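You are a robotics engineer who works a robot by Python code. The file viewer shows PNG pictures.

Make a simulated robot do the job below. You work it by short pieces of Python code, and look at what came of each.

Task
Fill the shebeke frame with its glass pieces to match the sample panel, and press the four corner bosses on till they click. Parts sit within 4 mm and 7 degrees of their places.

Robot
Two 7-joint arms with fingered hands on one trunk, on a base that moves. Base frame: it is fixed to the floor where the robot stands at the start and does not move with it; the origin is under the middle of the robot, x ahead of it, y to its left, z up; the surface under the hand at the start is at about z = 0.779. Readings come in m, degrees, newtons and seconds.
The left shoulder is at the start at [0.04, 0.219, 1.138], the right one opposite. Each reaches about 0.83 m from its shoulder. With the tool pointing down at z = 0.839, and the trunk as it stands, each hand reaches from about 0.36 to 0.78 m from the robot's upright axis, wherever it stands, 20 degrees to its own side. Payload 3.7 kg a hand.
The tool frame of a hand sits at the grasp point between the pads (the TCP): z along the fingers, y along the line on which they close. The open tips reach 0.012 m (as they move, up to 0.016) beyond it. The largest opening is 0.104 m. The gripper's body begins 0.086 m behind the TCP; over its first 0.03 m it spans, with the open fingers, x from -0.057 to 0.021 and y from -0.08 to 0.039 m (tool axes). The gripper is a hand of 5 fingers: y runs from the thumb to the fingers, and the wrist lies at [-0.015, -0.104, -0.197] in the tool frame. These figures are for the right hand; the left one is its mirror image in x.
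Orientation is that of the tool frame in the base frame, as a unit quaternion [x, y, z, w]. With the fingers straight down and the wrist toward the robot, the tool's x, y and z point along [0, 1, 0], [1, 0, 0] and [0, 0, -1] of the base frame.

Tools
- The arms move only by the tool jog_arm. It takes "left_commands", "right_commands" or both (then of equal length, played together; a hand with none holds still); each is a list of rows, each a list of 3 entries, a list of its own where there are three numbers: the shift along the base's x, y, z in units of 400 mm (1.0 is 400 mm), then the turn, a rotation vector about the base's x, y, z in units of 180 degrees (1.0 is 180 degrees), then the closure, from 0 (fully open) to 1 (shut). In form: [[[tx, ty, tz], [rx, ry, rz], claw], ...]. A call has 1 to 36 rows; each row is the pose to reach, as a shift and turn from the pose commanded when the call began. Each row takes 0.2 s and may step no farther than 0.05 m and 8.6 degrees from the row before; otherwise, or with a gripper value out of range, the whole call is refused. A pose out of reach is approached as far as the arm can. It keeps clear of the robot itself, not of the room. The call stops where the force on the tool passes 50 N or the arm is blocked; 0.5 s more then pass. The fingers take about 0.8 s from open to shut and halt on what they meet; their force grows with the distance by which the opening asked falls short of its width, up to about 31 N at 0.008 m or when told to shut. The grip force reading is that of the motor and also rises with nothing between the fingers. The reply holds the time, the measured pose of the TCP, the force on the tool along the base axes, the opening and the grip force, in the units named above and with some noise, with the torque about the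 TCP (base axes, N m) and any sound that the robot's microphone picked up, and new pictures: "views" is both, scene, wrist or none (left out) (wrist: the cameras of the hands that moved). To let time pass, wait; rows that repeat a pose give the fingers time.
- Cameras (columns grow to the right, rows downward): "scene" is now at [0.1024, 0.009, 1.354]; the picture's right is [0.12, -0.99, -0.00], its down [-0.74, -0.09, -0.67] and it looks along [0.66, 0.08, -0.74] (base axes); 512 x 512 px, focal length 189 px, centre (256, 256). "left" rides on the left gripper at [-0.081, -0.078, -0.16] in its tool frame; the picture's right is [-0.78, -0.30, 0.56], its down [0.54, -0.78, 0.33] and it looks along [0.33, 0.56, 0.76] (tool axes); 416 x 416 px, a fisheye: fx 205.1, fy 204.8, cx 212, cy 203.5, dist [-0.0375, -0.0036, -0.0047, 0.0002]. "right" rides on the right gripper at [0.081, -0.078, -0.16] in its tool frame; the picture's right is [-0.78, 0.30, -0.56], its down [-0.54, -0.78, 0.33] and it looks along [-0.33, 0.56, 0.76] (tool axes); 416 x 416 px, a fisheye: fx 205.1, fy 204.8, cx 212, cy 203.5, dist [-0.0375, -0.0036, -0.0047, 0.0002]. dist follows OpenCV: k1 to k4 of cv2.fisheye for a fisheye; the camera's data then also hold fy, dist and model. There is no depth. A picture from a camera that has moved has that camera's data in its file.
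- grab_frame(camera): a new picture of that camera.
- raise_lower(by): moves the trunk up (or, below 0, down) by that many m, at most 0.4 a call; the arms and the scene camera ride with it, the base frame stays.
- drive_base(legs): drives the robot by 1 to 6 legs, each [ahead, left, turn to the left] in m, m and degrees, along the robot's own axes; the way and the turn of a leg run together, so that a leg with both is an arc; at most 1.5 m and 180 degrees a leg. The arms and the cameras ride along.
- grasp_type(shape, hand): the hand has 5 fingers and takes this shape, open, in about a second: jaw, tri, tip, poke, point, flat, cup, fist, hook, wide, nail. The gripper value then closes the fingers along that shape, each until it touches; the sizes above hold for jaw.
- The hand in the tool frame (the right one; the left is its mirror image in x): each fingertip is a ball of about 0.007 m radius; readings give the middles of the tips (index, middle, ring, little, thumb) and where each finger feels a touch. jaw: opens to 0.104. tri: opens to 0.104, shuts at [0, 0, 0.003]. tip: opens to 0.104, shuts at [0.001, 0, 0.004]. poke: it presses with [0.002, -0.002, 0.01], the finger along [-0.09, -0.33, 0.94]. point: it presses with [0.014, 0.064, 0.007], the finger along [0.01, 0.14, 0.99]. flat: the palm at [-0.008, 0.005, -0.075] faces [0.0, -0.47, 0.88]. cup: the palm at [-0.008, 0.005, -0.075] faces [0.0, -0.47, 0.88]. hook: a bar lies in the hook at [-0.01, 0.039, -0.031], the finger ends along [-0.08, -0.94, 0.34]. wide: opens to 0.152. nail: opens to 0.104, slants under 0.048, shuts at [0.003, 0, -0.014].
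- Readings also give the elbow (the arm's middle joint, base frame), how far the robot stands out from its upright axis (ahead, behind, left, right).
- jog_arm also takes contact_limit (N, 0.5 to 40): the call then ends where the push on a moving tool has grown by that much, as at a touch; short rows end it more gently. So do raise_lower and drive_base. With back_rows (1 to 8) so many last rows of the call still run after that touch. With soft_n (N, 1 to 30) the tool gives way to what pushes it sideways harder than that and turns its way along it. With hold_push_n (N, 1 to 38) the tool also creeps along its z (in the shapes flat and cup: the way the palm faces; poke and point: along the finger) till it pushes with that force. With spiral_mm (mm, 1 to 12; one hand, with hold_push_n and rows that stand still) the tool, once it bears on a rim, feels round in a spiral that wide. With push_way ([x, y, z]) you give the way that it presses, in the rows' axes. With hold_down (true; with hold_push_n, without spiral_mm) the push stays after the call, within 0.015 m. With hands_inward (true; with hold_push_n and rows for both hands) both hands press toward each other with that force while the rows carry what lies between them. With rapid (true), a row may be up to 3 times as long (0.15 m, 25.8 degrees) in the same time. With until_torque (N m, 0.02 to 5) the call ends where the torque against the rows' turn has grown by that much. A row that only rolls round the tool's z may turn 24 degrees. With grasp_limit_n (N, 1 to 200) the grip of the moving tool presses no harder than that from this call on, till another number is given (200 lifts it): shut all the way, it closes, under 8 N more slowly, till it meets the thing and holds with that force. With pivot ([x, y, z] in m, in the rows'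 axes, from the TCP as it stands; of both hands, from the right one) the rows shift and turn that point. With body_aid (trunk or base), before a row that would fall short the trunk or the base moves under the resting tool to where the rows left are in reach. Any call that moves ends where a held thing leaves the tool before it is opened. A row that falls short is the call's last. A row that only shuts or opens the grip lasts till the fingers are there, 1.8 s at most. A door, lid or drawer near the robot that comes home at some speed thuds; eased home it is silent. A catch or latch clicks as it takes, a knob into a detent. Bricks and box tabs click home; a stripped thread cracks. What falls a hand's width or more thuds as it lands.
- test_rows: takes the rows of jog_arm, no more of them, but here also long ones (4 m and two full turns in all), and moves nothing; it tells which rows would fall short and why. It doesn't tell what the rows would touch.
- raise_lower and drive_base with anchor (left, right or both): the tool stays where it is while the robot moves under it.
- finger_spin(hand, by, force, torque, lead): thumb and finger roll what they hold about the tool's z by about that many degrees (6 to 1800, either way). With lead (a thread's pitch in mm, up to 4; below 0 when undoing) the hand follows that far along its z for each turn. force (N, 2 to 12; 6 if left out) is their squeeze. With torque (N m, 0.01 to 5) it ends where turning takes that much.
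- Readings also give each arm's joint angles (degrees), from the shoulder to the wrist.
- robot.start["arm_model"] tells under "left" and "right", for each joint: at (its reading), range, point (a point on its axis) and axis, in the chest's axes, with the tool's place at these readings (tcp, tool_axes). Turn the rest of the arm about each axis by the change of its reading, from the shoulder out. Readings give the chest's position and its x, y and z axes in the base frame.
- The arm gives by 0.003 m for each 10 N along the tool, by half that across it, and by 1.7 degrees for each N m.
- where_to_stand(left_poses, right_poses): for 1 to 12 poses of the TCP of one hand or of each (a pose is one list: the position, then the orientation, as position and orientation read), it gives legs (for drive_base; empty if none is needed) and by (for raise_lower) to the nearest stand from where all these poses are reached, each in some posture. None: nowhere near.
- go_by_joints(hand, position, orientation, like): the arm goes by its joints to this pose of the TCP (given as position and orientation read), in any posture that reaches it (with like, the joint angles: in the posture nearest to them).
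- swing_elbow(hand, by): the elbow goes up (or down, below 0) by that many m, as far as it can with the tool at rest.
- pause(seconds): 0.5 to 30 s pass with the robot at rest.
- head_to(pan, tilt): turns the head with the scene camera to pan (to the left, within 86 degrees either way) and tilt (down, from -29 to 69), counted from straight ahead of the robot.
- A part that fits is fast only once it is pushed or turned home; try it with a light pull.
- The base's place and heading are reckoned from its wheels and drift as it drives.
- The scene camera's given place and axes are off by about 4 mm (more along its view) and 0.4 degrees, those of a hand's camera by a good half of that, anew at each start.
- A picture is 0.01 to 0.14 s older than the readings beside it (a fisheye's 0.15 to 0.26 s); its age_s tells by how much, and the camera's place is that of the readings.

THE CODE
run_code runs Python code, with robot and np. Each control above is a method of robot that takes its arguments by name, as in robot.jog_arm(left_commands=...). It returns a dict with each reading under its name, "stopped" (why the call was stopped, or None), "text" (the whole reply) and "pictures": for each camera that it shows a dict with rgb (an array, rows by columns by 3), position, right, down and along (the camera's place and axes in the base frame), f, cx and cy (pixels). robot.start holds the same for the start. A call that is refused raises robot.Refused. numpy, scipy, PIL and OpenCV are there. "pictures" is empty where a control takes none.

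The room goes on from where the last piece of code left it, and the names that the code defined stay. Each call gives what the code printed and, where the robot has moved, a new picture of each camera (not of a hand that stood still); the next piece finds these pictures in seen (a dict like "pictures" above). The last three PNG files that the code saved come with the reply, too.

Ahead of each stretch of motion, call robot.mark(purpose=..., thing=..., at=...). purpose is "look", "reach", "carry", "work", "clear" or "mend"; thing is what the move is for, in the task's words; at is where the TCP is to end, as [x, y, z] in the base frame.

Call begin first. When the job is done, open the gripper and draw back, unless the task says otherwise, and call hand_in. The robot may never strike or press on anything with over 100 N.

Request:
begin()

```text
The code runs in /workdir/runs/start0.
time: 0.0
left_position: [0.5057, 0.1047, 1.1105]
left_orientation: [0.707, 0.707, 0.0, -0.001]
left_ft_force: [-0.4, 0.3, 0.4]
left_ft_torque: [-0.07, 0.0, 0.04]
left_opening: 0.1035
left_gripper_force: 0.1
left_shape: jaw
left_fingertips: [[-0.006, 0.0581, 0.0028], [0.0107, 0.0579, 0.0037], [0.0279, 0.06, -0.0002], [0.043, 0.0571, -0.0185], [-0.0006, -0.0584, 0.0017]]
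left_joint angles: [84.5, 25.7, -50.2, 104.1, 54.8, -112.7, 57.4]
left_elbow: [0.3285, 0.3435, 1.122]
right_position: [0.5284, -0.2515, 1.1168]
right_orientation: [0.707, 0.707, 0.0, -0.002]
right_ft_force: [0.6, -0.7, -0.3]
right_ft_torque: [0.01, 0.01, -0.03]
right_opening: 0.1036
right_gripper_force: 0.0
right_shape: jaw
right_fingertips: [[0.0055, 0.058, 0.0034], [-0.0108, 0.0595, 0.004], [-0.0273, 0.0587, -0.0003], [-0.043, 0.057, -0.0183], [0.0, -0.0594, 0.0017]]
right_joint angles: [82.8, 46.0, -45.9, 101.0, -117.5, 103.2, -139.9]
right_elbow: [0.2704, -0.4379, 1.122]
trunk travel left (down, up): [-0.375, 0.096]
robot x, y, heading: [-0.0012, 0.0022, 0.0]
stands out: [0.604, 0.359, 0.416, 0.517]
chest position: [0.0033, 0.0005, 1.1451]
chest axes: [[1.0, 0.0, -0.0025], [0.0, 1.0, 0.0007], [0.0025, -0.0007, 1.0]]
head pan, tilt: [7.1, 48.0]
at 0 s; pictures: scene, right, left
```

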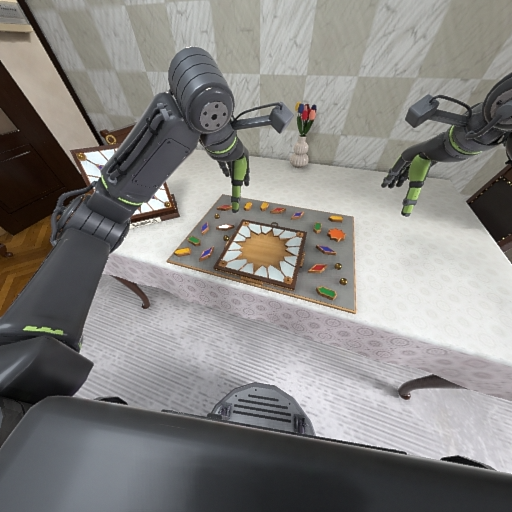

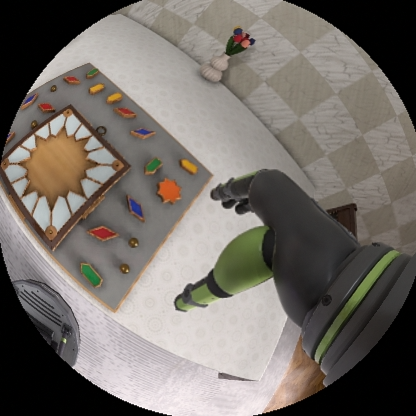

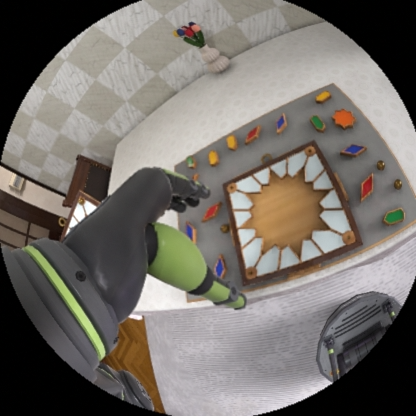

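```python
import numpy as np, cv2, json
from PIL import Image
print(robot.start.keys())
P=robot.start['pictures']
for k,v in P.items():
    print(k,{a:(b if a!='rgb' else b.shape) for a,b in v.items()})
def up(rgb,box,s,name):
    x0,y0,x1,y1=box
    im=Image.fromarray(rgb[y0:y1,x0:x1]).resize(((x1-x0)*s,(y1-y0)*s),Image.BICUBIC); im.save(name)
up(P['scene']['rgb'],(150,180,370,320),5,'a.png')
up(P['scene']['rgb'],(60,120,200,240),7,'b.png')
up(P['left']['rgb'],(160,70,416,320),4,'c.png')
print(robot.start['arm_model'])
print([m for m in dir(robot) if not m.startswith('_')])
```

```text
dict_keys(['stopped', 'text', 'time', 'left_position', 'left_orientation', 'left_ft_force', 'left_ft_torque', 'left_opening', 'left_gripper_force', 'left_shape', 'left_fingertips', 'left_joint angles', 'left_elbow', 'right_position', 'right_orientation', 'right_ft_force', 'right_ft_torque', 'right_opening', 'right_gripper_force', 'right_shape', 'right_fingertips', 'right_joint angles', 'right_elbow', 'trunk travel left (down, up)', 'robot x, y, heading', 'stands out', 'chest position', 'chest axes', 'head pan, tilt', 'pictures', 'arm_model'])
scene {'position': array([0.1024, 0.009 , 1.354 ]), 'right': array([ 0.1236, -0.9923, -0.001 ]), 'down': array([-0.7391, -0.0914, -0.6673]), 'along': array([ 0.6621,  0.0832, -0.7448]), 'f': 189.2, 'cx': 256.0, 'cy': 256.0, 'age_s': 0.026, 'rgb': (512, 512, 3)}
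right {'position': array([ 0.45  , -0.1709,  1.2775]), 'right': array([ 0.2974, -0.7766,  0.5554]), 'down': array([-0.7766, -0.5351, -0.3325]), 'along': array([ 0.5555, -0.3324, -0.7622]), 'f': 205.1, 'cx': 212.0, 'cy': 203.5, 'fy': 204.8, 'dist': array([-0.0375, -0.0036, -0.0047,  0.0002]), 'model': 'fisheye', 'age_s': 0.185, 'rgb': (416, 416, 3)}
left {'position': array([0.4304, 0.0249, 1.2688]), 'right': array([-0.2964, -0.7762, -0.5565]), 'down': array([-0.7766,  0.535 , -0.3325]), 'along': array([ 0.5558,  0.3337, -0.7614]), 'f': 205.1, 'cx': 212.0, 'cy': 203.5, 'fy': 204.8, 'dist': array([-0.0375, -0.0036, -0.0047,  0.0002]), 'model': 'fisheye', 'age_s': 0.169, 'rgb': (416, 416, 3)}
{'left': {'at': [84.46, 25.71, -50.23, 104.06, 54.77, -112.68, 57.39], 'range': [[-66.0, 170.0], [-23.0, 147.0], [-147.0, 147.0], [2.0, 144.0], [-164.0, 164.0], [-115.0, 115.0], [-172.0, 172.0]], 'point': [[0.0372, 0.1514, -0.0074], [0.0372, 0.2199, -0.0075], [0.1225, 0.2612, -0.0156], [0.3295, 0.3436, -0.0223], [0.3641, 0.2759, 0.036], [0.3964, 0.1213, 0.1571], [0.4297, 0.1212, 0.1133]], 'axis': [[0.0, -1.0, 0.0007], [0.0941, 0.0007, 0.9956], [-0.897, -0.4337, 0.0851], [0.204, -0.5769, -0.7909], [-0.1624, 0.7768, -0.6085], [-0.671, -0.5391, -0.5091], [-0.6049, 0.0009, 0.7963]], 'slides': [False, False, False, False, False, False, False], 'tcp': [0.5016, 0.1061, -0.0397], 'tool_axes': [[0.0003, 1.0, -0.0009], [1.0, -0.0003, 0.0039], [0.0039, -0.0009, -1.0]]}, 'right': {'at': [82.76, 45.97, -45.87, 101.03, -117.51, 103.18, -139.91], 'range': [[-66.0, 170.0], [-23.0, 147.0], [-147.0, 147.0], [2.0, 144.0], [-164.0, 164.0], [-115.0, 115.0], [-172.0, 172.0]], 'point': [[0.0372, -0.1499, -0.0072], [0.0372, -0.2184, -0.0072], [0.1028, -0.2868, -0.0153], [0.2679, -0.4365, -0.0217], [0.3264, -0.3898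, 0.0382], [0.417, -0.2649, 0.164], [0.4502, -0.2649, 0.1202]], 'axis': [[0.0, -1.0, 0.0007], [-0.1235, -0.0007, -0.9924], [0.6898, -0.719, -0.0853], [-0.4082, -0.4835, 0.7744], [0.455, 0.6276, 0.6317], [-0.5134, 0.7645, -0.3898], [0.6046, 0.0, -0.7965]], 'slides': [False, False, False, False, False, False, False], 'tcp': [0.5221, -0.2499, -0.0329], 'tool_axes': [[-0.0006, 1.0, -0.0005], [1.0, 0.0006, 0.0035], [0.0035, -0.0005, -1.0]]}}
['Refused', 'start']
at 0 s; pictures: a.png, b.png, c.png
```

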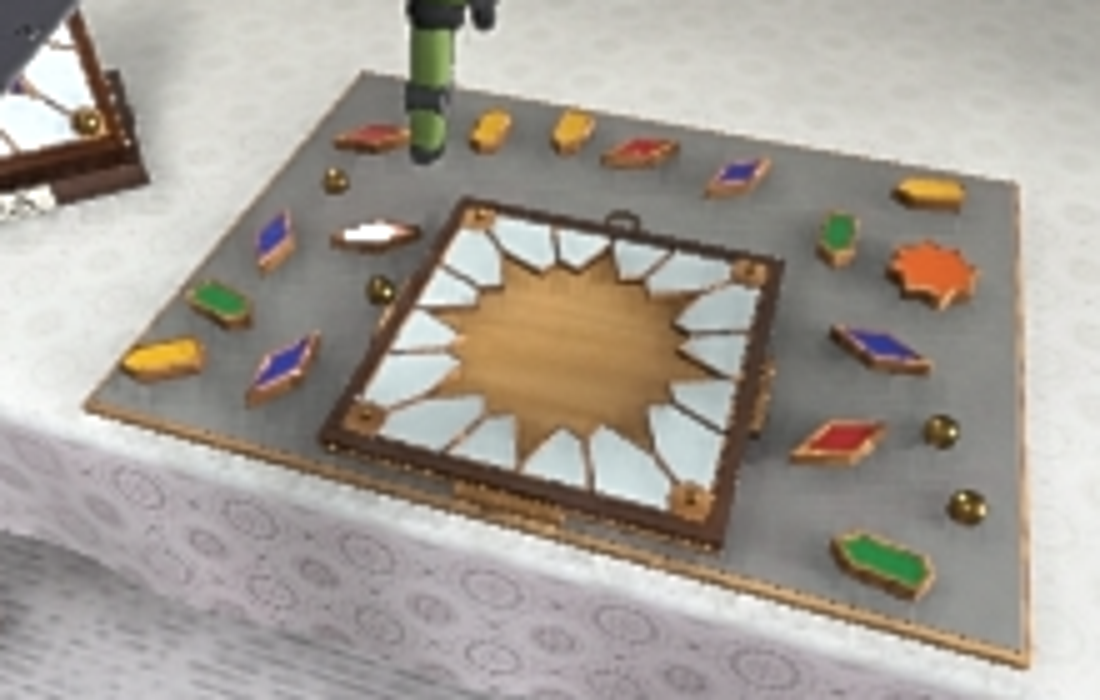

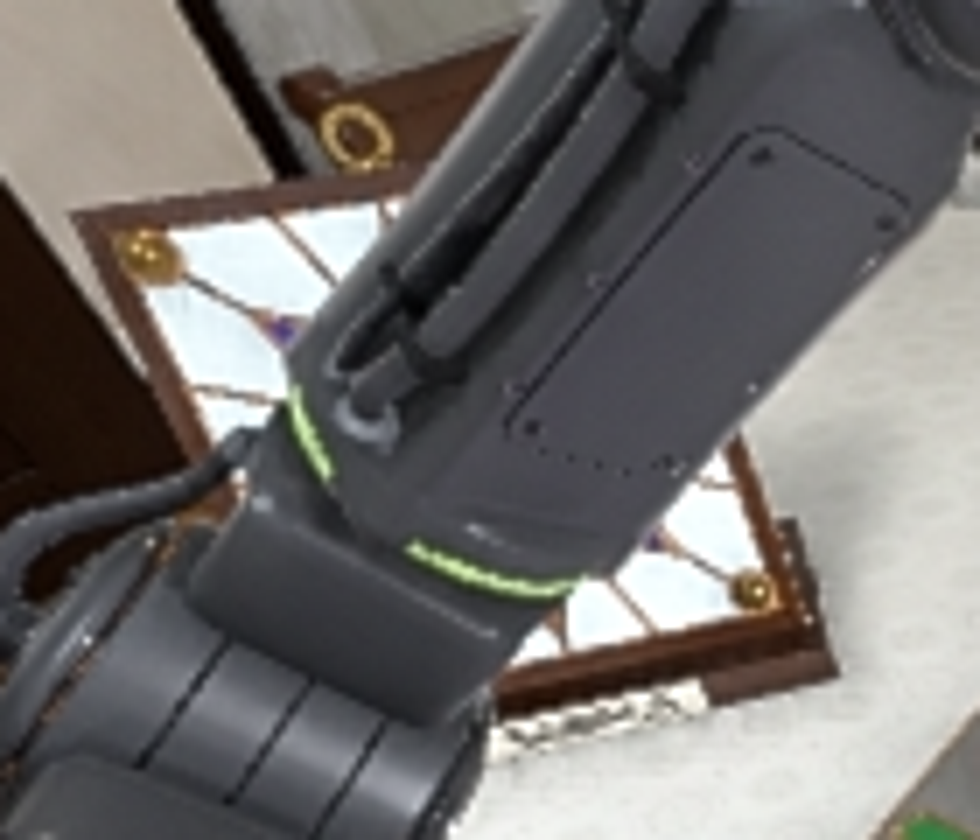

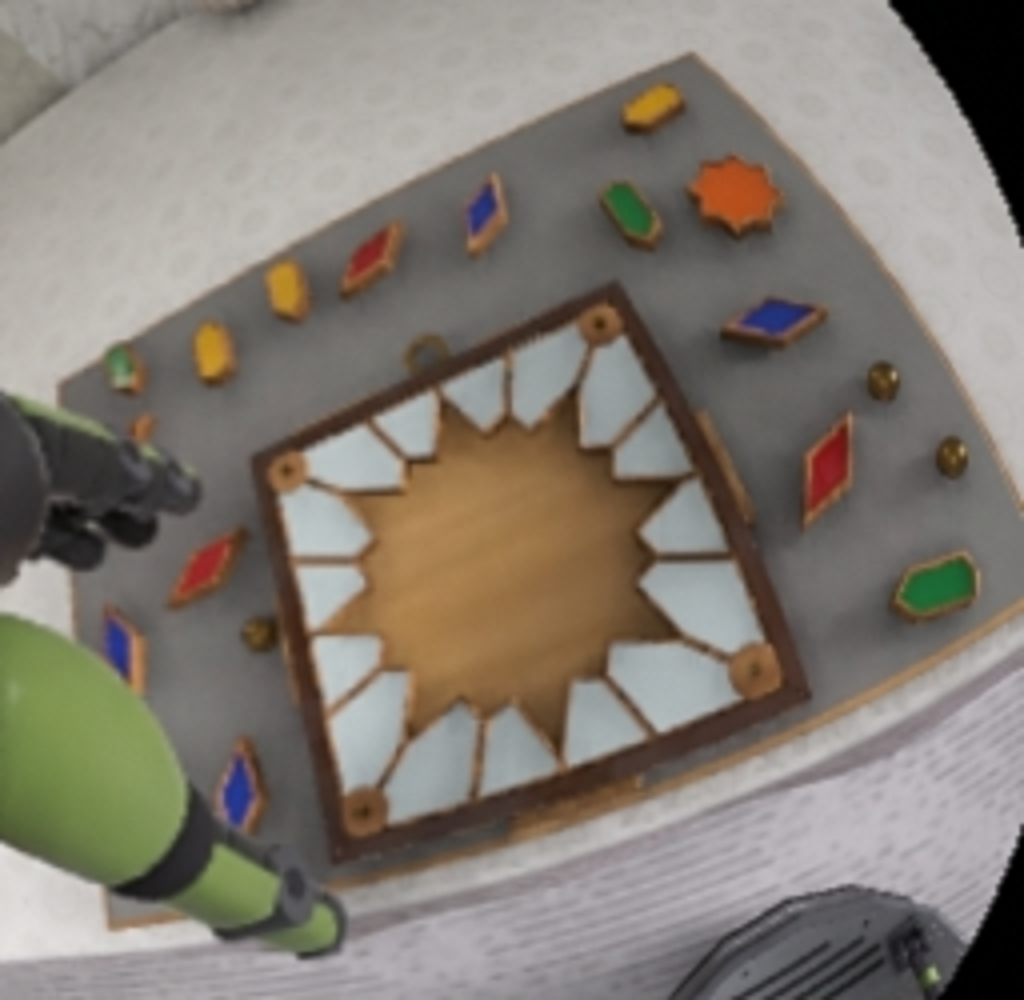

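```python
import os
lib = r'''
import numpy as np, cv2
from PIL import Image, ImageDraw
from scipy.spatial.transform import Rotation as Rot
def camR(c): 
    R=np.array([c['right'],c['down'],c['along']],float)
    u,s,vt=np.linalg.svd(R); return u@vt
def proj(c,X):
    X=np.asarray(X,float); p=(X-np.asarray(c['position']))@camR(c).T
    if c.get('model')=='fisheye':
        r=np.hypot(p[...,0],p[...,1]); th=np.arctan2(r,p[...,2]); k=c['dist']
        td=th*(1+k[0]*th**2+k[1]*th**4+k[2]*th**6+k[3]*th**8); s=td/np.maximum(r,1e-12)
        return np.stack([c['cx']+c['f']*p[...,0]*s,c['cy']+c['fy']*p[...,1]*s],-1)
    z=np.maximum(p[...,2],1e-6)
    return np.stack([c['cx']+c['f']*p[...,0]/z,c['cy']+c['f']*p[...,1]/z],-1)
def ray(c,uv):
    uv=np.asarray(uv,float)
    if c.get('model')=='fisheye':
        a=(uv[...,0]-c['cx'])/c['f']; b=(uv[...,1]-c['cy'])/c['fy']; td=np.hypot(a,b); th=td.copy(); k=c['dist']
        for _ in range(12):
            th=th-(th*(1+k[0]*th**2+k[1]*th**4+k[2]*th**6+k[3]*th**8)-td)/(1+3*k[0]*th**2+5*k[1]*th**4+7*k[2]*th**6+9*k[3]*th**8)
        s=np.sin(th)/np.maximum(td,1e-12); d=np.stack([a*s,b*s,np.cos(th)],-1)
    else:
        d=np.stack([(uv[...,0]-c['cx'])/c['f'],(uv[...,1]-c['cy'])/c['f'],np.ones(uv.shape[:-1])],-1); d/=np.linalg.norm(d,axis=-1,keepdims=True)
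    return d@camR(c)
def onz(c,uv,z):
    d=ray(c,uv); o=np.asarray(c['position']); t=(z-o[2])/d[...,2]; return o+d*t[...,None]
def ortho(c,z,x0,x1,y0,y1,res,interp=cv2.INTER_CUBIC):
    # up = +x, left = +y
    xs=x1-(np.arange(int(round((x1-x0)/res)))+.5)*res; ys=y1-(np.arange(int(round((y1-y0)/res)))+.5)*res
    Y,X=np.meshgrid(ys,xs); uv=proj(c,np.stack([X,Y,np.full_like(X,z)],-1)).astype(np.float32)
    return cv2.remap(c['rgb'].astype(np.float32),uv[...,0],uv[...,1],interp)
def save(a,name): Image.fromarray(np.clip(a,0,255).astype(np.uint8)).save(name)
def grid(a,x0,x1,y0,y1,res,step=0.05):
    a=np.ascontiguousarray(np.clip(a,0,255).astype(np.uint8))
    for x in np.arange(np.ceil(x0/step)*step,x1,step):
        r=int((x1-x)/res); cv2.line(a,(0,r),(12,r),(0,255,255),1); cv2.putText(a,'%.3f'%x,(14,r+4),0,0.4,(0,255,255),1)
        for y in np.arange(np.ceil(y0/step)*step,y1,step):
            cv2.drawMarker(a,(int((y1-y)/res),r),(0,255,255),cv2.MARKER_CROSS,6,1)
    for y in np.arange(np.ceil(y0/step)*step,y1,step):
        q=int((y1-y)/res); cv2.putText(a,'%.3f'%y,(q-18,12),0,0.4,(0,255,255),1)
    return a
def up(rgb,box,s,name=None):
    x0,y0,x1,y1=box
    a=cv2.resize(np.asarray(rgb[y0:y1,x0:x1],np.float32),None,fx=s,fy=s,interpolation=cv2.INTER_CUBIC)
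    if name: save(a,name)
    return a
'''
open('lib.py','w').write(lib); exec(lib)
def grab(cam,n=1):
    acc=None
    for i in range(n):
        r=robot.grab_frame(camera=cam); c=dict(r['pictures'][cam])
        acc=c['rgb'].astype(np.float32) if acc is None else acc+c['rgb']
    c['rgb']=acc/n; c['r']={k:v for k,v in r.items() if k!='pictures'}
    return c
S0={k:grab(k,6) for k in ['scene','left','right']}
print(S0['left']['r'])
B=(0.32,0.76,-0.25,0.38,0.0006)
for k in S0: save(grid(ortho(S0[k],0.79,*B),*B),k+'_o.png')
```

```text
{'stopped': None, 'text': 'taken', 'taken': ''}
at 0 s; pictures: scene_o.png, left_o.png, right_o.png
```

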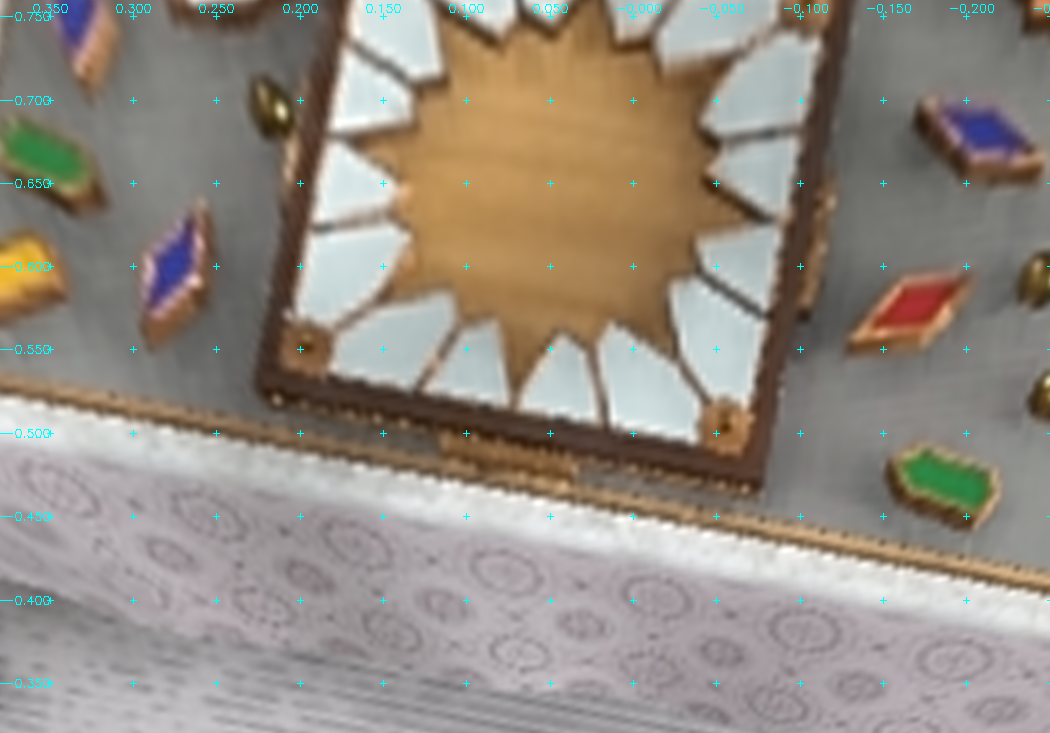

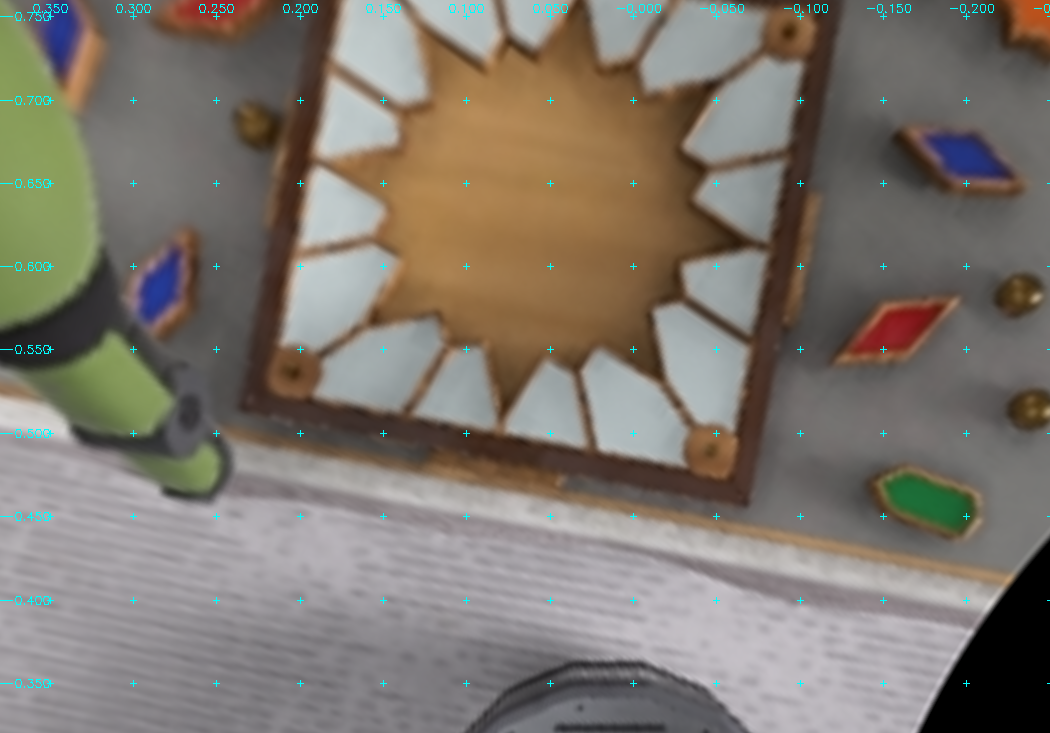

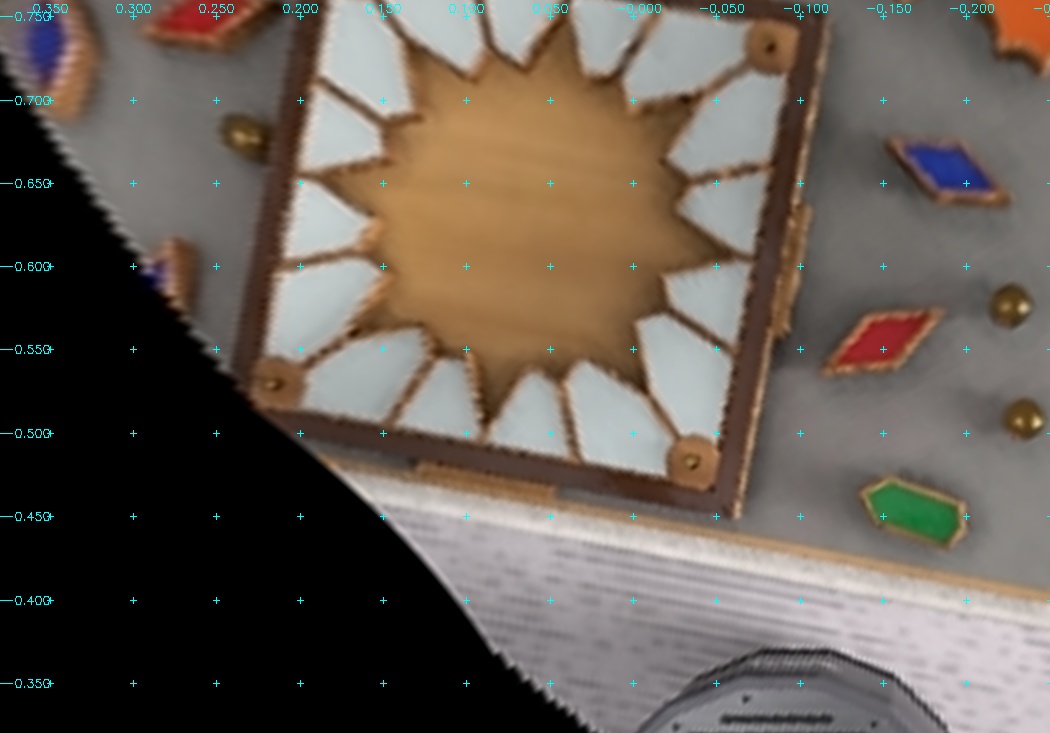

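```python
B=(0.38,0.96,-0.36,0.46,0.0007)
for k in S0: save(grid(ortho(S0[k],0.805,*B),*B),k+'_o.png')
def tri(obs):
    A=np.zeros((3,3));b=np.zeros(3)
    for c,uv in obs:
        d=ray(c,np.array(uv,float));M=np.eye(3)-np.outer(d,d);A+=M;b+=M@c['position']
    X=np.linalg.solve(A,b); return X,[np.round(proj(c,X)-np.array(uv),2) for c,uv in obs]
def o2uv(c,px,z,B): return proj(c,np.array([B[1]-(px[1]+.5)*B[4],B[3]-(px[0]+.5)*B[4],z]))
B1=(0.32,0.76,-0.25,0.38,0.0006)
for s,l,r in [((307,346),(293,372),(274,384)),((727,424),(711,451),(692,461))]:
    print(tri([(S0['scene'],o2uv(S0['scene'],s,.79,B1)),(S0['left'],o2uv(S0['left'],l,.79,B1)),(S0['right'],o2uv(S0['right'],r,.79,B1))]))
    print(tri([(S0['left'],o2uv(S0['left'],l,.79,B1)),(S0['right'],o2uv(S0['right'],r,.79,B1))]))
```

```text
(array([0.5256628 , 0.18728535, 0.82531777]), [array([-0.82, -0.45]), array([1.7 , 0.52]), array([ 0.46, -0.62])])
(array([0.52693823, 0.19171798, 0.82092227]), [array([0.63, 0.9 ]), array([ 0.43, -0.96])])
(array([ 0.48244823, -0.04647819,  0.82333481]), [array([-1.82, -0.42]), array([ 2.23, -0.18]), array([ 0.9 , -0.16])])
(array([ 0.48342254, -0.04294296,  0.81804481]), [array([0.57, 0.8 ]), array([ 0.36, -0.92])])
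at 0 s; pictures: scene_o.png, left_o.png, right_o.png
```

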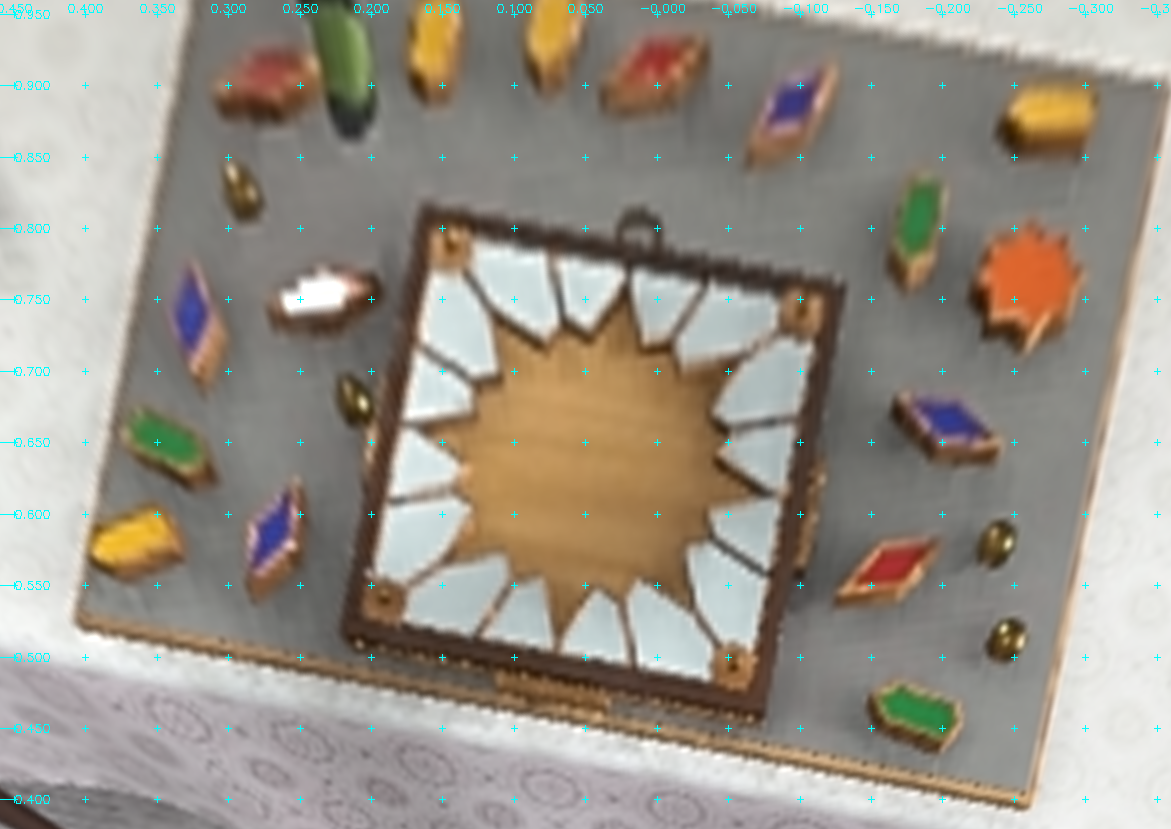

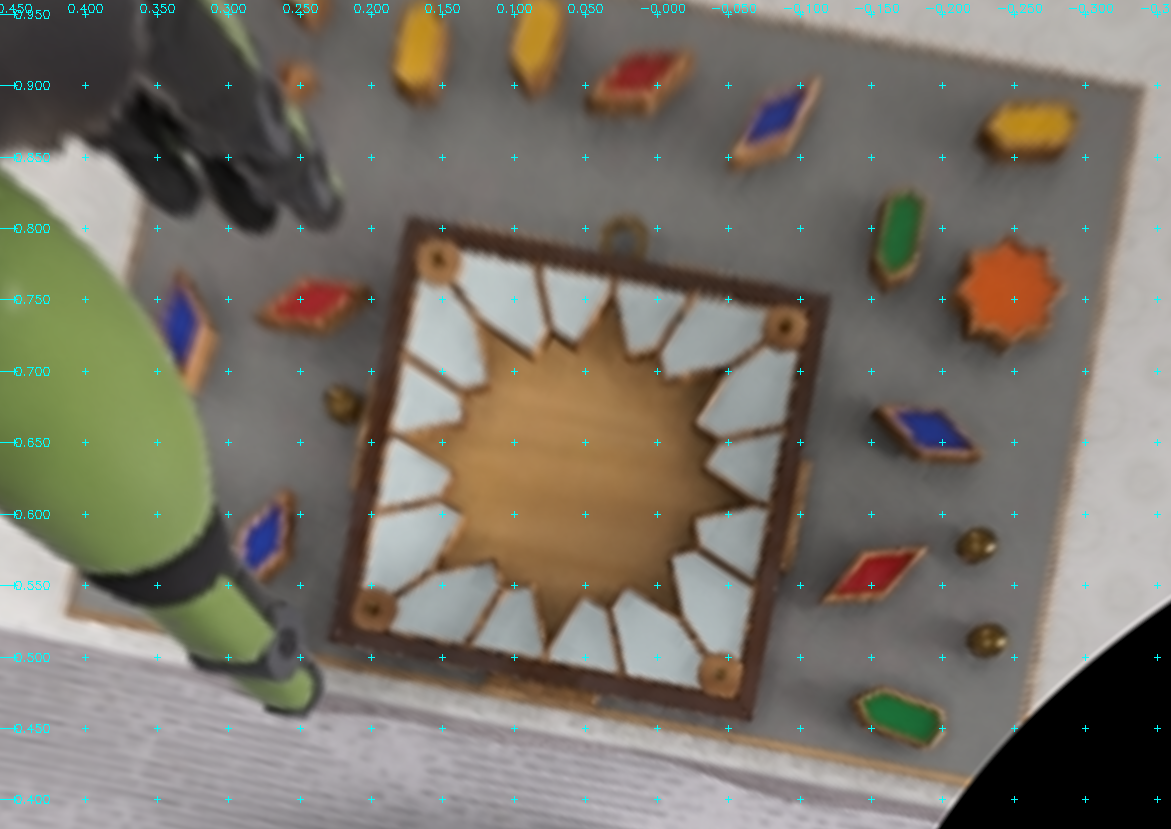

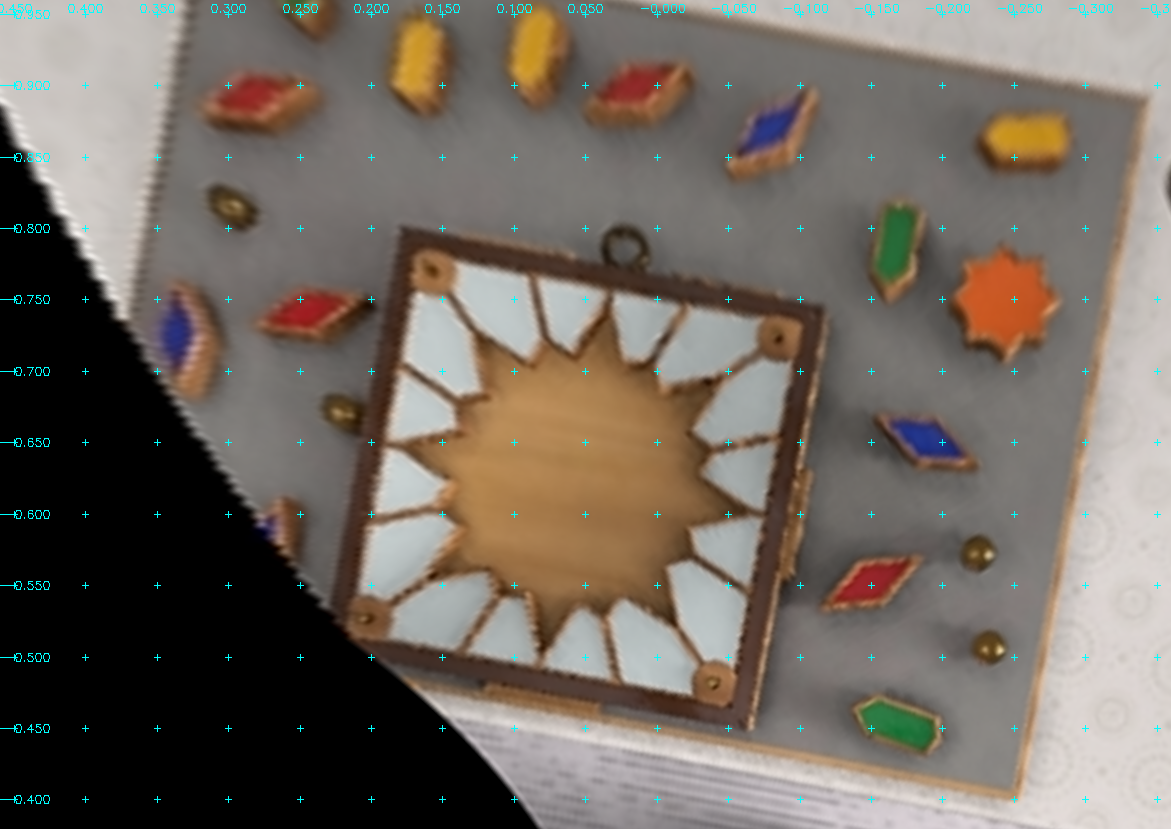

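```python
up(S0['scene']['rgb'],(0,0,512,512),2,'a.png')
up(S0['right']['rgb'],(0,40,230,330),4,'b.png')
up(S0['left']['rgb'],(0,0,416,416),2,'c.png')
s=S0['scene']
for p in [(110,252),(250,292),(400,332),(500,358)]: print('edge',onz(s,np.array(p,float),0.779))
for z in (0.1,0.2,0.3): print('base front',z,onz(s,np.array((258,383.)),z),onz(S0['left'],np.array((372,292.)),z))
for p in [(146,305),(404,395)]: print('leg',onz(s,np.array(p,float),0.0))
for p in [(180,216),(125,226)]: print('sample',onz(s,np.array(p,float),0.779))
print('vase',onz(s,np.array((300,165.)),0.779))
q=[0.7071,0.7071,0,0]
print(robot.where_to_stand(left_poses=[[0.96,0.25,0.81]+q,[0.63,0.05,0.82]+q,[0.57,0.37,0.81]+q],right_poses=[[0.86,-0.25,0.81]+q,[0.455,-0.17,0.81]+q,[0.63,0.05,0.82]+q]))
```

```text
edge [0.56116267 0.67931353 0.779     ]
edge [0.44378157 0.07317373 0.779     ]
edge [ 0.36294105 -0.39307931  0.779     ]
edge [ 0.32236449 -0.63880099  0.779     ]
base front 0.1 [0.2782556  0.02095336 0.1       ] [ 0.22119484 -0.13724406  0.1       ]
base front 0.2 [0.26423202 0.02000014 0.2       ] [ 0.23909398 -0.12337136  0.2       ]
base front 0.3 [0.25020845 0.01904692 0.3       ] [ 0.25699312 -0.10949867  0.3       ]
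leg [0.69125782 0.94876599 0.        ]
leg [ 0.33879613 -0.82388485  0.        ]
sample [0.83506691 0.48663928 0.779     ]
sample [0.72734891 0.7159778  0.779     ]
vase [ 1.52124577 -0.13148303  0.779     ]
{'stopped': None, 'text': 'legs: None\nby: None', 'legs': None, 'by': None, 'pictures': {}}
at 0 s; pictures: scene, a.png, b.png, c.png
```

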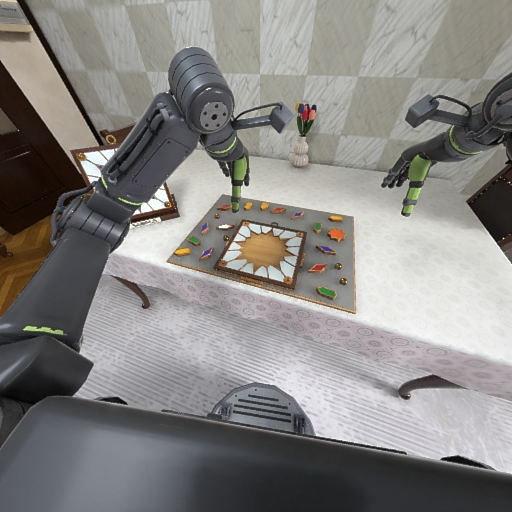

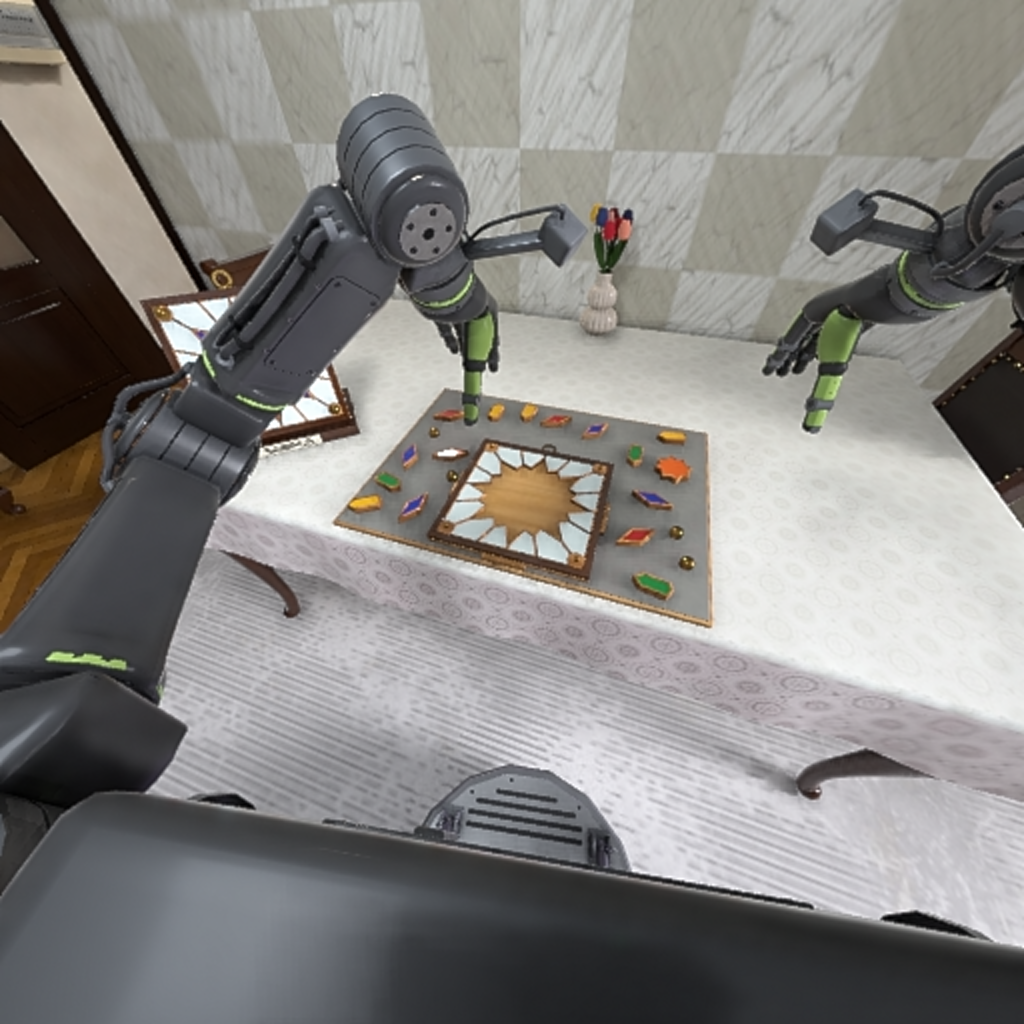

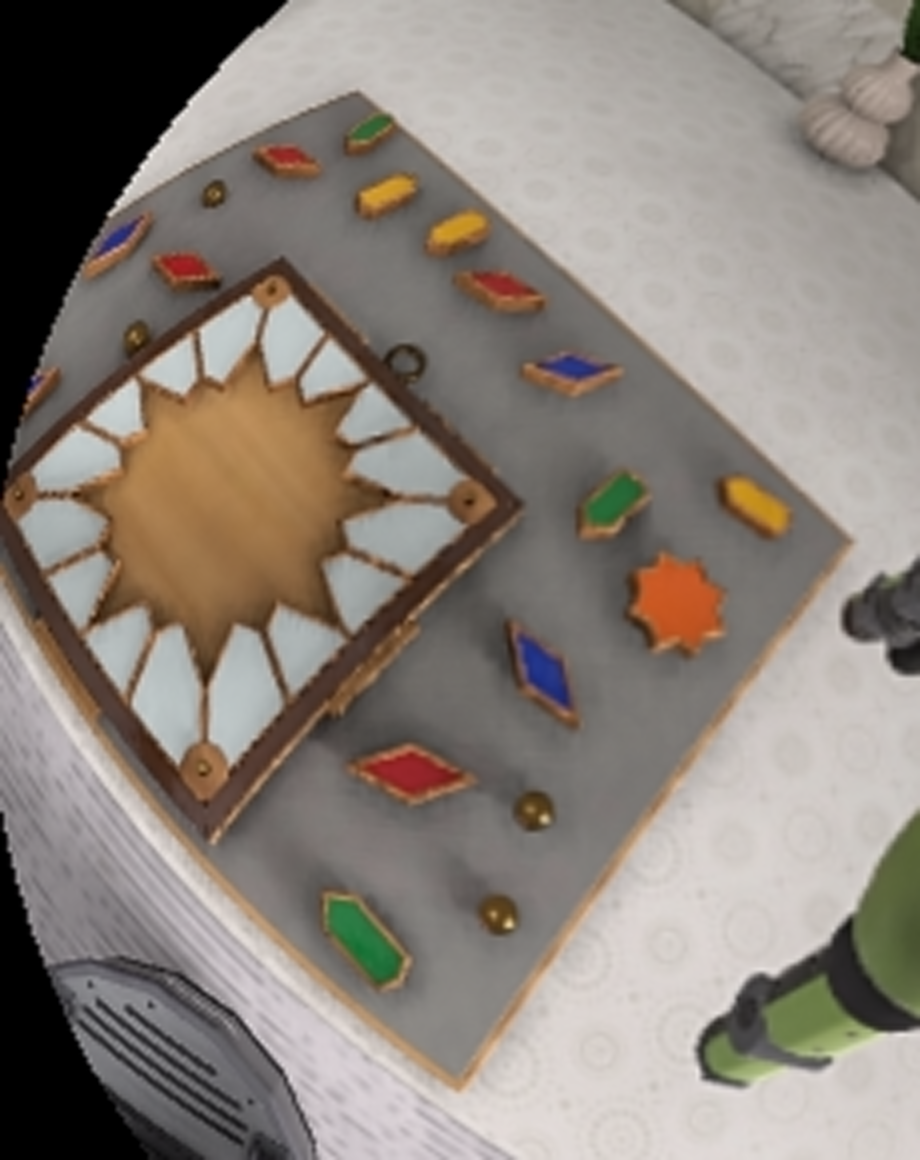

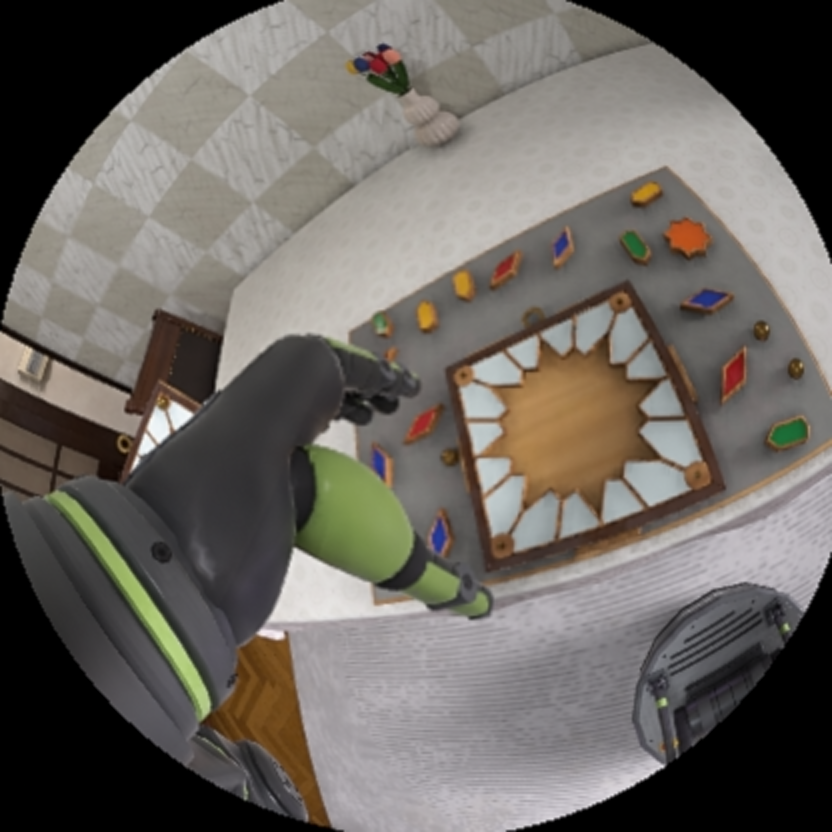

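```python
lib2=r'''
from scipy.optimize import least_squares
def Rz(d): return Rot.from_euler('z',d,degrees=True).as_matrix()
R0=np.array([[0,1,0],[1,0,0],[0,0,-1.]])
def Rtool(yaw): return Rz(yaw)@R0
def rodr(a,t):
    K=np.array([[0,-a[2],a[1]],[a[2],0,-a[0]],[-a[1],a[0],0]]); return np.eye(3)+np.sin(t)*K+(1-np.cos(t))*K@K
class Arm:
    def __init__(s,m):
        s.q0=np.array(m['at']); s.rng=np.array(m['range']); s.p=np.array(m['point']); a=np.array(m['axis']); s.a=a/np.linalg.norm(a,axis=1,keepdims=True)
        s.tcp=np.array(m['tcp']); s.R=np.array(m['tool_axes']).T
    def fk(s,q,full=False):
        R=np.eye(3);t=np.zeros(3);P=[];A=[]
        for i in range(7):
            P.append(R@s.p[i]+t);A.append(R@s.a[i])
            Ri=rodr(s.a[i],np.radians(q[i]-s.q0[i])); t=t+R@(s.p[i]-Ri@s.p[i]); R=R@Ri
        if full: return R@s.tcp+t,R@s.R,np.array(P),np.array(A)
        return R@s.tcp+t,R@s.R
    def ik(s,p,R,q,it=60,margin=3):
        q=np.array(q,float); lo=s.rng[:,0]+margin; hi=s.rng[:,1]-margin
        for k in range(it):
            x,Rc,P,A=s.fk(q,True); e=np.r_[p-x,0.3*Rot.from_matrix(R@Rc.T).as_rotvec()]
            if np.linalg.norm(e)<2e-4: break
            J=np.r_[np.cross(A,x-P).T,0.3*A.T]; w=np.ones(7)
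            for _ in range(3):
                Jw=J*w; dq=w*(Jw.T@np.linalg.solve(Jw@Jw.T+1e-4*np.eye(6),e))
                bad=((q>=hi-1e-6)&(dq>0))|((q<=lo+1e-6)&(dq<0))
                if not bad.any(): break
                w[bad]=0
            dq=np.degrees(dq); m=np.abs(dq).max()
            if m>15: dq*=15/m
            q=np.clip(q+dq,lo,hi)
        return q,np.linalg.norm(e)
'''
open('lib2.py','w').write(lib2); exec(lib2)
AM={h:Arm(robot.start['arm_model'][h]) for h in ('left','right')}
A=AM['left']; print(np.linalg.norm(A.p[3]-A.p[1]),np.linalg.norm(A.p[5]-A.p[3]))
def yawrange(h,p,base=(0,0,0),dz=0):
    A=AM[h]; Rb=Rz(base[2]); ch=np.array([base[0],base[1],0])+Rb@np.array([0.0045,-0.0017,1.1451+0.006+dz])
    pc=Rb.T@(np.array(p)-ch); ok=[]
    best=None
    for y0 in (0,-20,20,-40,40):
        q,e=A.ik(pc,Rb.T@Rtool(y0),A.q0,150)
        if e<1e-3: best=(y0,q);break
    if best is None: return None
    out=[]
    for sg in (-1,1):
        y,q=best
        while abs(y)<180:
            q2,e=A.ik(pc,Rb.T@Rtool(y+sg*10),q)
            if e>1e-3: break
            y+=sg*10;q=q2
        out.append(y)
    return out
pts={'C':(0.625,0.052),'Gfar':(0.975,0.26),'Yf1':(0.92,0.165),'Yf2':(0.93,0.083),'Rfl':(0.895,0.28),'Rf':(0.90,0.01),'Bf':(0.875,-0.08),'Yr':(0.865,-0.26),'star':(0.75,-0.245),'Gn':(0.455,-0.17),'Yl':(0.57,0.37),'pegNR':(0.485,-0.043),'pegNL':(0.527,0.195),'pegFR':(0.727,-0.085)}
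import time;t=time.time()
for base,dz in [((0.18,0,-10),0),((0.18,0.02,-10),-0.06)]:
    print(base,dz)
    for k,p in pts.items():
        print('  ',k,[yawrange(h,(p[0],p[1],0.81),base,dz) for h in ('left','right')])
print(time.time()-t)
```

```text
0.31774206520383796 0.29338926360724243
(0.18, 0, -10) 0
   C [[-180, 80], [-50, 60]]
   Gfar [None, None]
   Yf1 [[-40, 50], None]
   Yf2 [[-30, 30], None]
   Rfl [[-40, 70], None]
   Rf [[-50, 30], None]
   Bf [[-50, 10], None]
   Yr [None, [-40, 0]]
   star [[-70, -10], [-110, 20]]
   Gn [[-180, 20], [-180, -40]]
   Yl [[-180, 110], None]
   pegNR [[-180, 30], [-180, 80]]
   pegNL [[-180, -40], [20, 80]]
   pegFR [[-130, 80], [-90, 40]]
(0.18, 0.02, -10) -0.06
   C [[-180, 70], [-70, 60]]
   Gfar [None, None]
   Yf1 [[-50, 50], None]
   Yf2 [[-40, 30], None]
   Rfl [[-50, 80], None]
   Rf [[-50, 30], None]
   Bf [[-50, 10], [-20, 10]]
   Yr [None, [-50, 0]]
   star [[-70, -20], [-110, 20]]
   Gn [[-180, 10], None]
   Yl [[-180, 110], None]
   pegNR [[-180, 30], [-180, 80]]
   pegNL [None, [10, 80]]
   pegFR [[-130, 70], [-100, 40]]
11.574450492858887
at 0 s; pictures: none, as the robot has not moved
```

```python
B=(0.84,1.03,-0.13,0.35,0.0004)
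a=np.vstack([grid(ortho(S0[k],0.797,*B),*B) for k in ('right','left')]); save(a,'a.png')
B=(0.41,0.91,-0.32,-0.08,0.0005)
a=np.hstack([grid(ortho(S0[k],0.797,*B),*B) for k in ('right','left')]); save(a,'b.png')
import time;t=time.time()
r=robot.test_rows(right_commands=[[[0,0,-0.5],[0,0,0],0],[[0.1,0,-0.75],[0,0,-0.4],0],[[0.8,0,-0.75],[0,0,-0.4],0]])
print(r,time.time()-t)
```

```text
{'stopped': None, 'text': 'right hand would fall short: row 3 (row 3: the arm is stretched; short by 0.166 m and 0.0 degrees; no clear posture reaches the last pose from here; it does with the base 0.2 m ahead and 0.0 to the left and the trunk moved by -0.15; with body_aid the robot looks for a place from which the rows are in reach)\nright fingertips at the last pose, as now bent (base frame): [[0.87, -0.304, 0.813], [0.854, -0.31, 0.812], [0.838, -0.315, 0.816], [0.823, -0.318, 0.835], [0.828, -0.195, 0.814]]', 'right hand would fall short': 'row 3 (row 3: the arm is stretched; short by 0.166 m and 0.0 degrees; no clear posture reaches the last pose from here; it does with the base 0.2 m ahead and 0.0 to the left and the trunk moved by -0.15; with body_aid the robot looks for a place from which the rows are in reach)', 'right fingertips at the last pose, as now bent (base frame)': [[0.87, -0.304, 0.813], [0.854, -0.31, 0.812], [0.838, -0.315, 0.816], [0.823, -0.318, 0.835], [0.828, -0.195, 0.814]], 'pictures': {}} 1.2439279556274414
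at 0 s; pictures: scene, a.png, b.png
```

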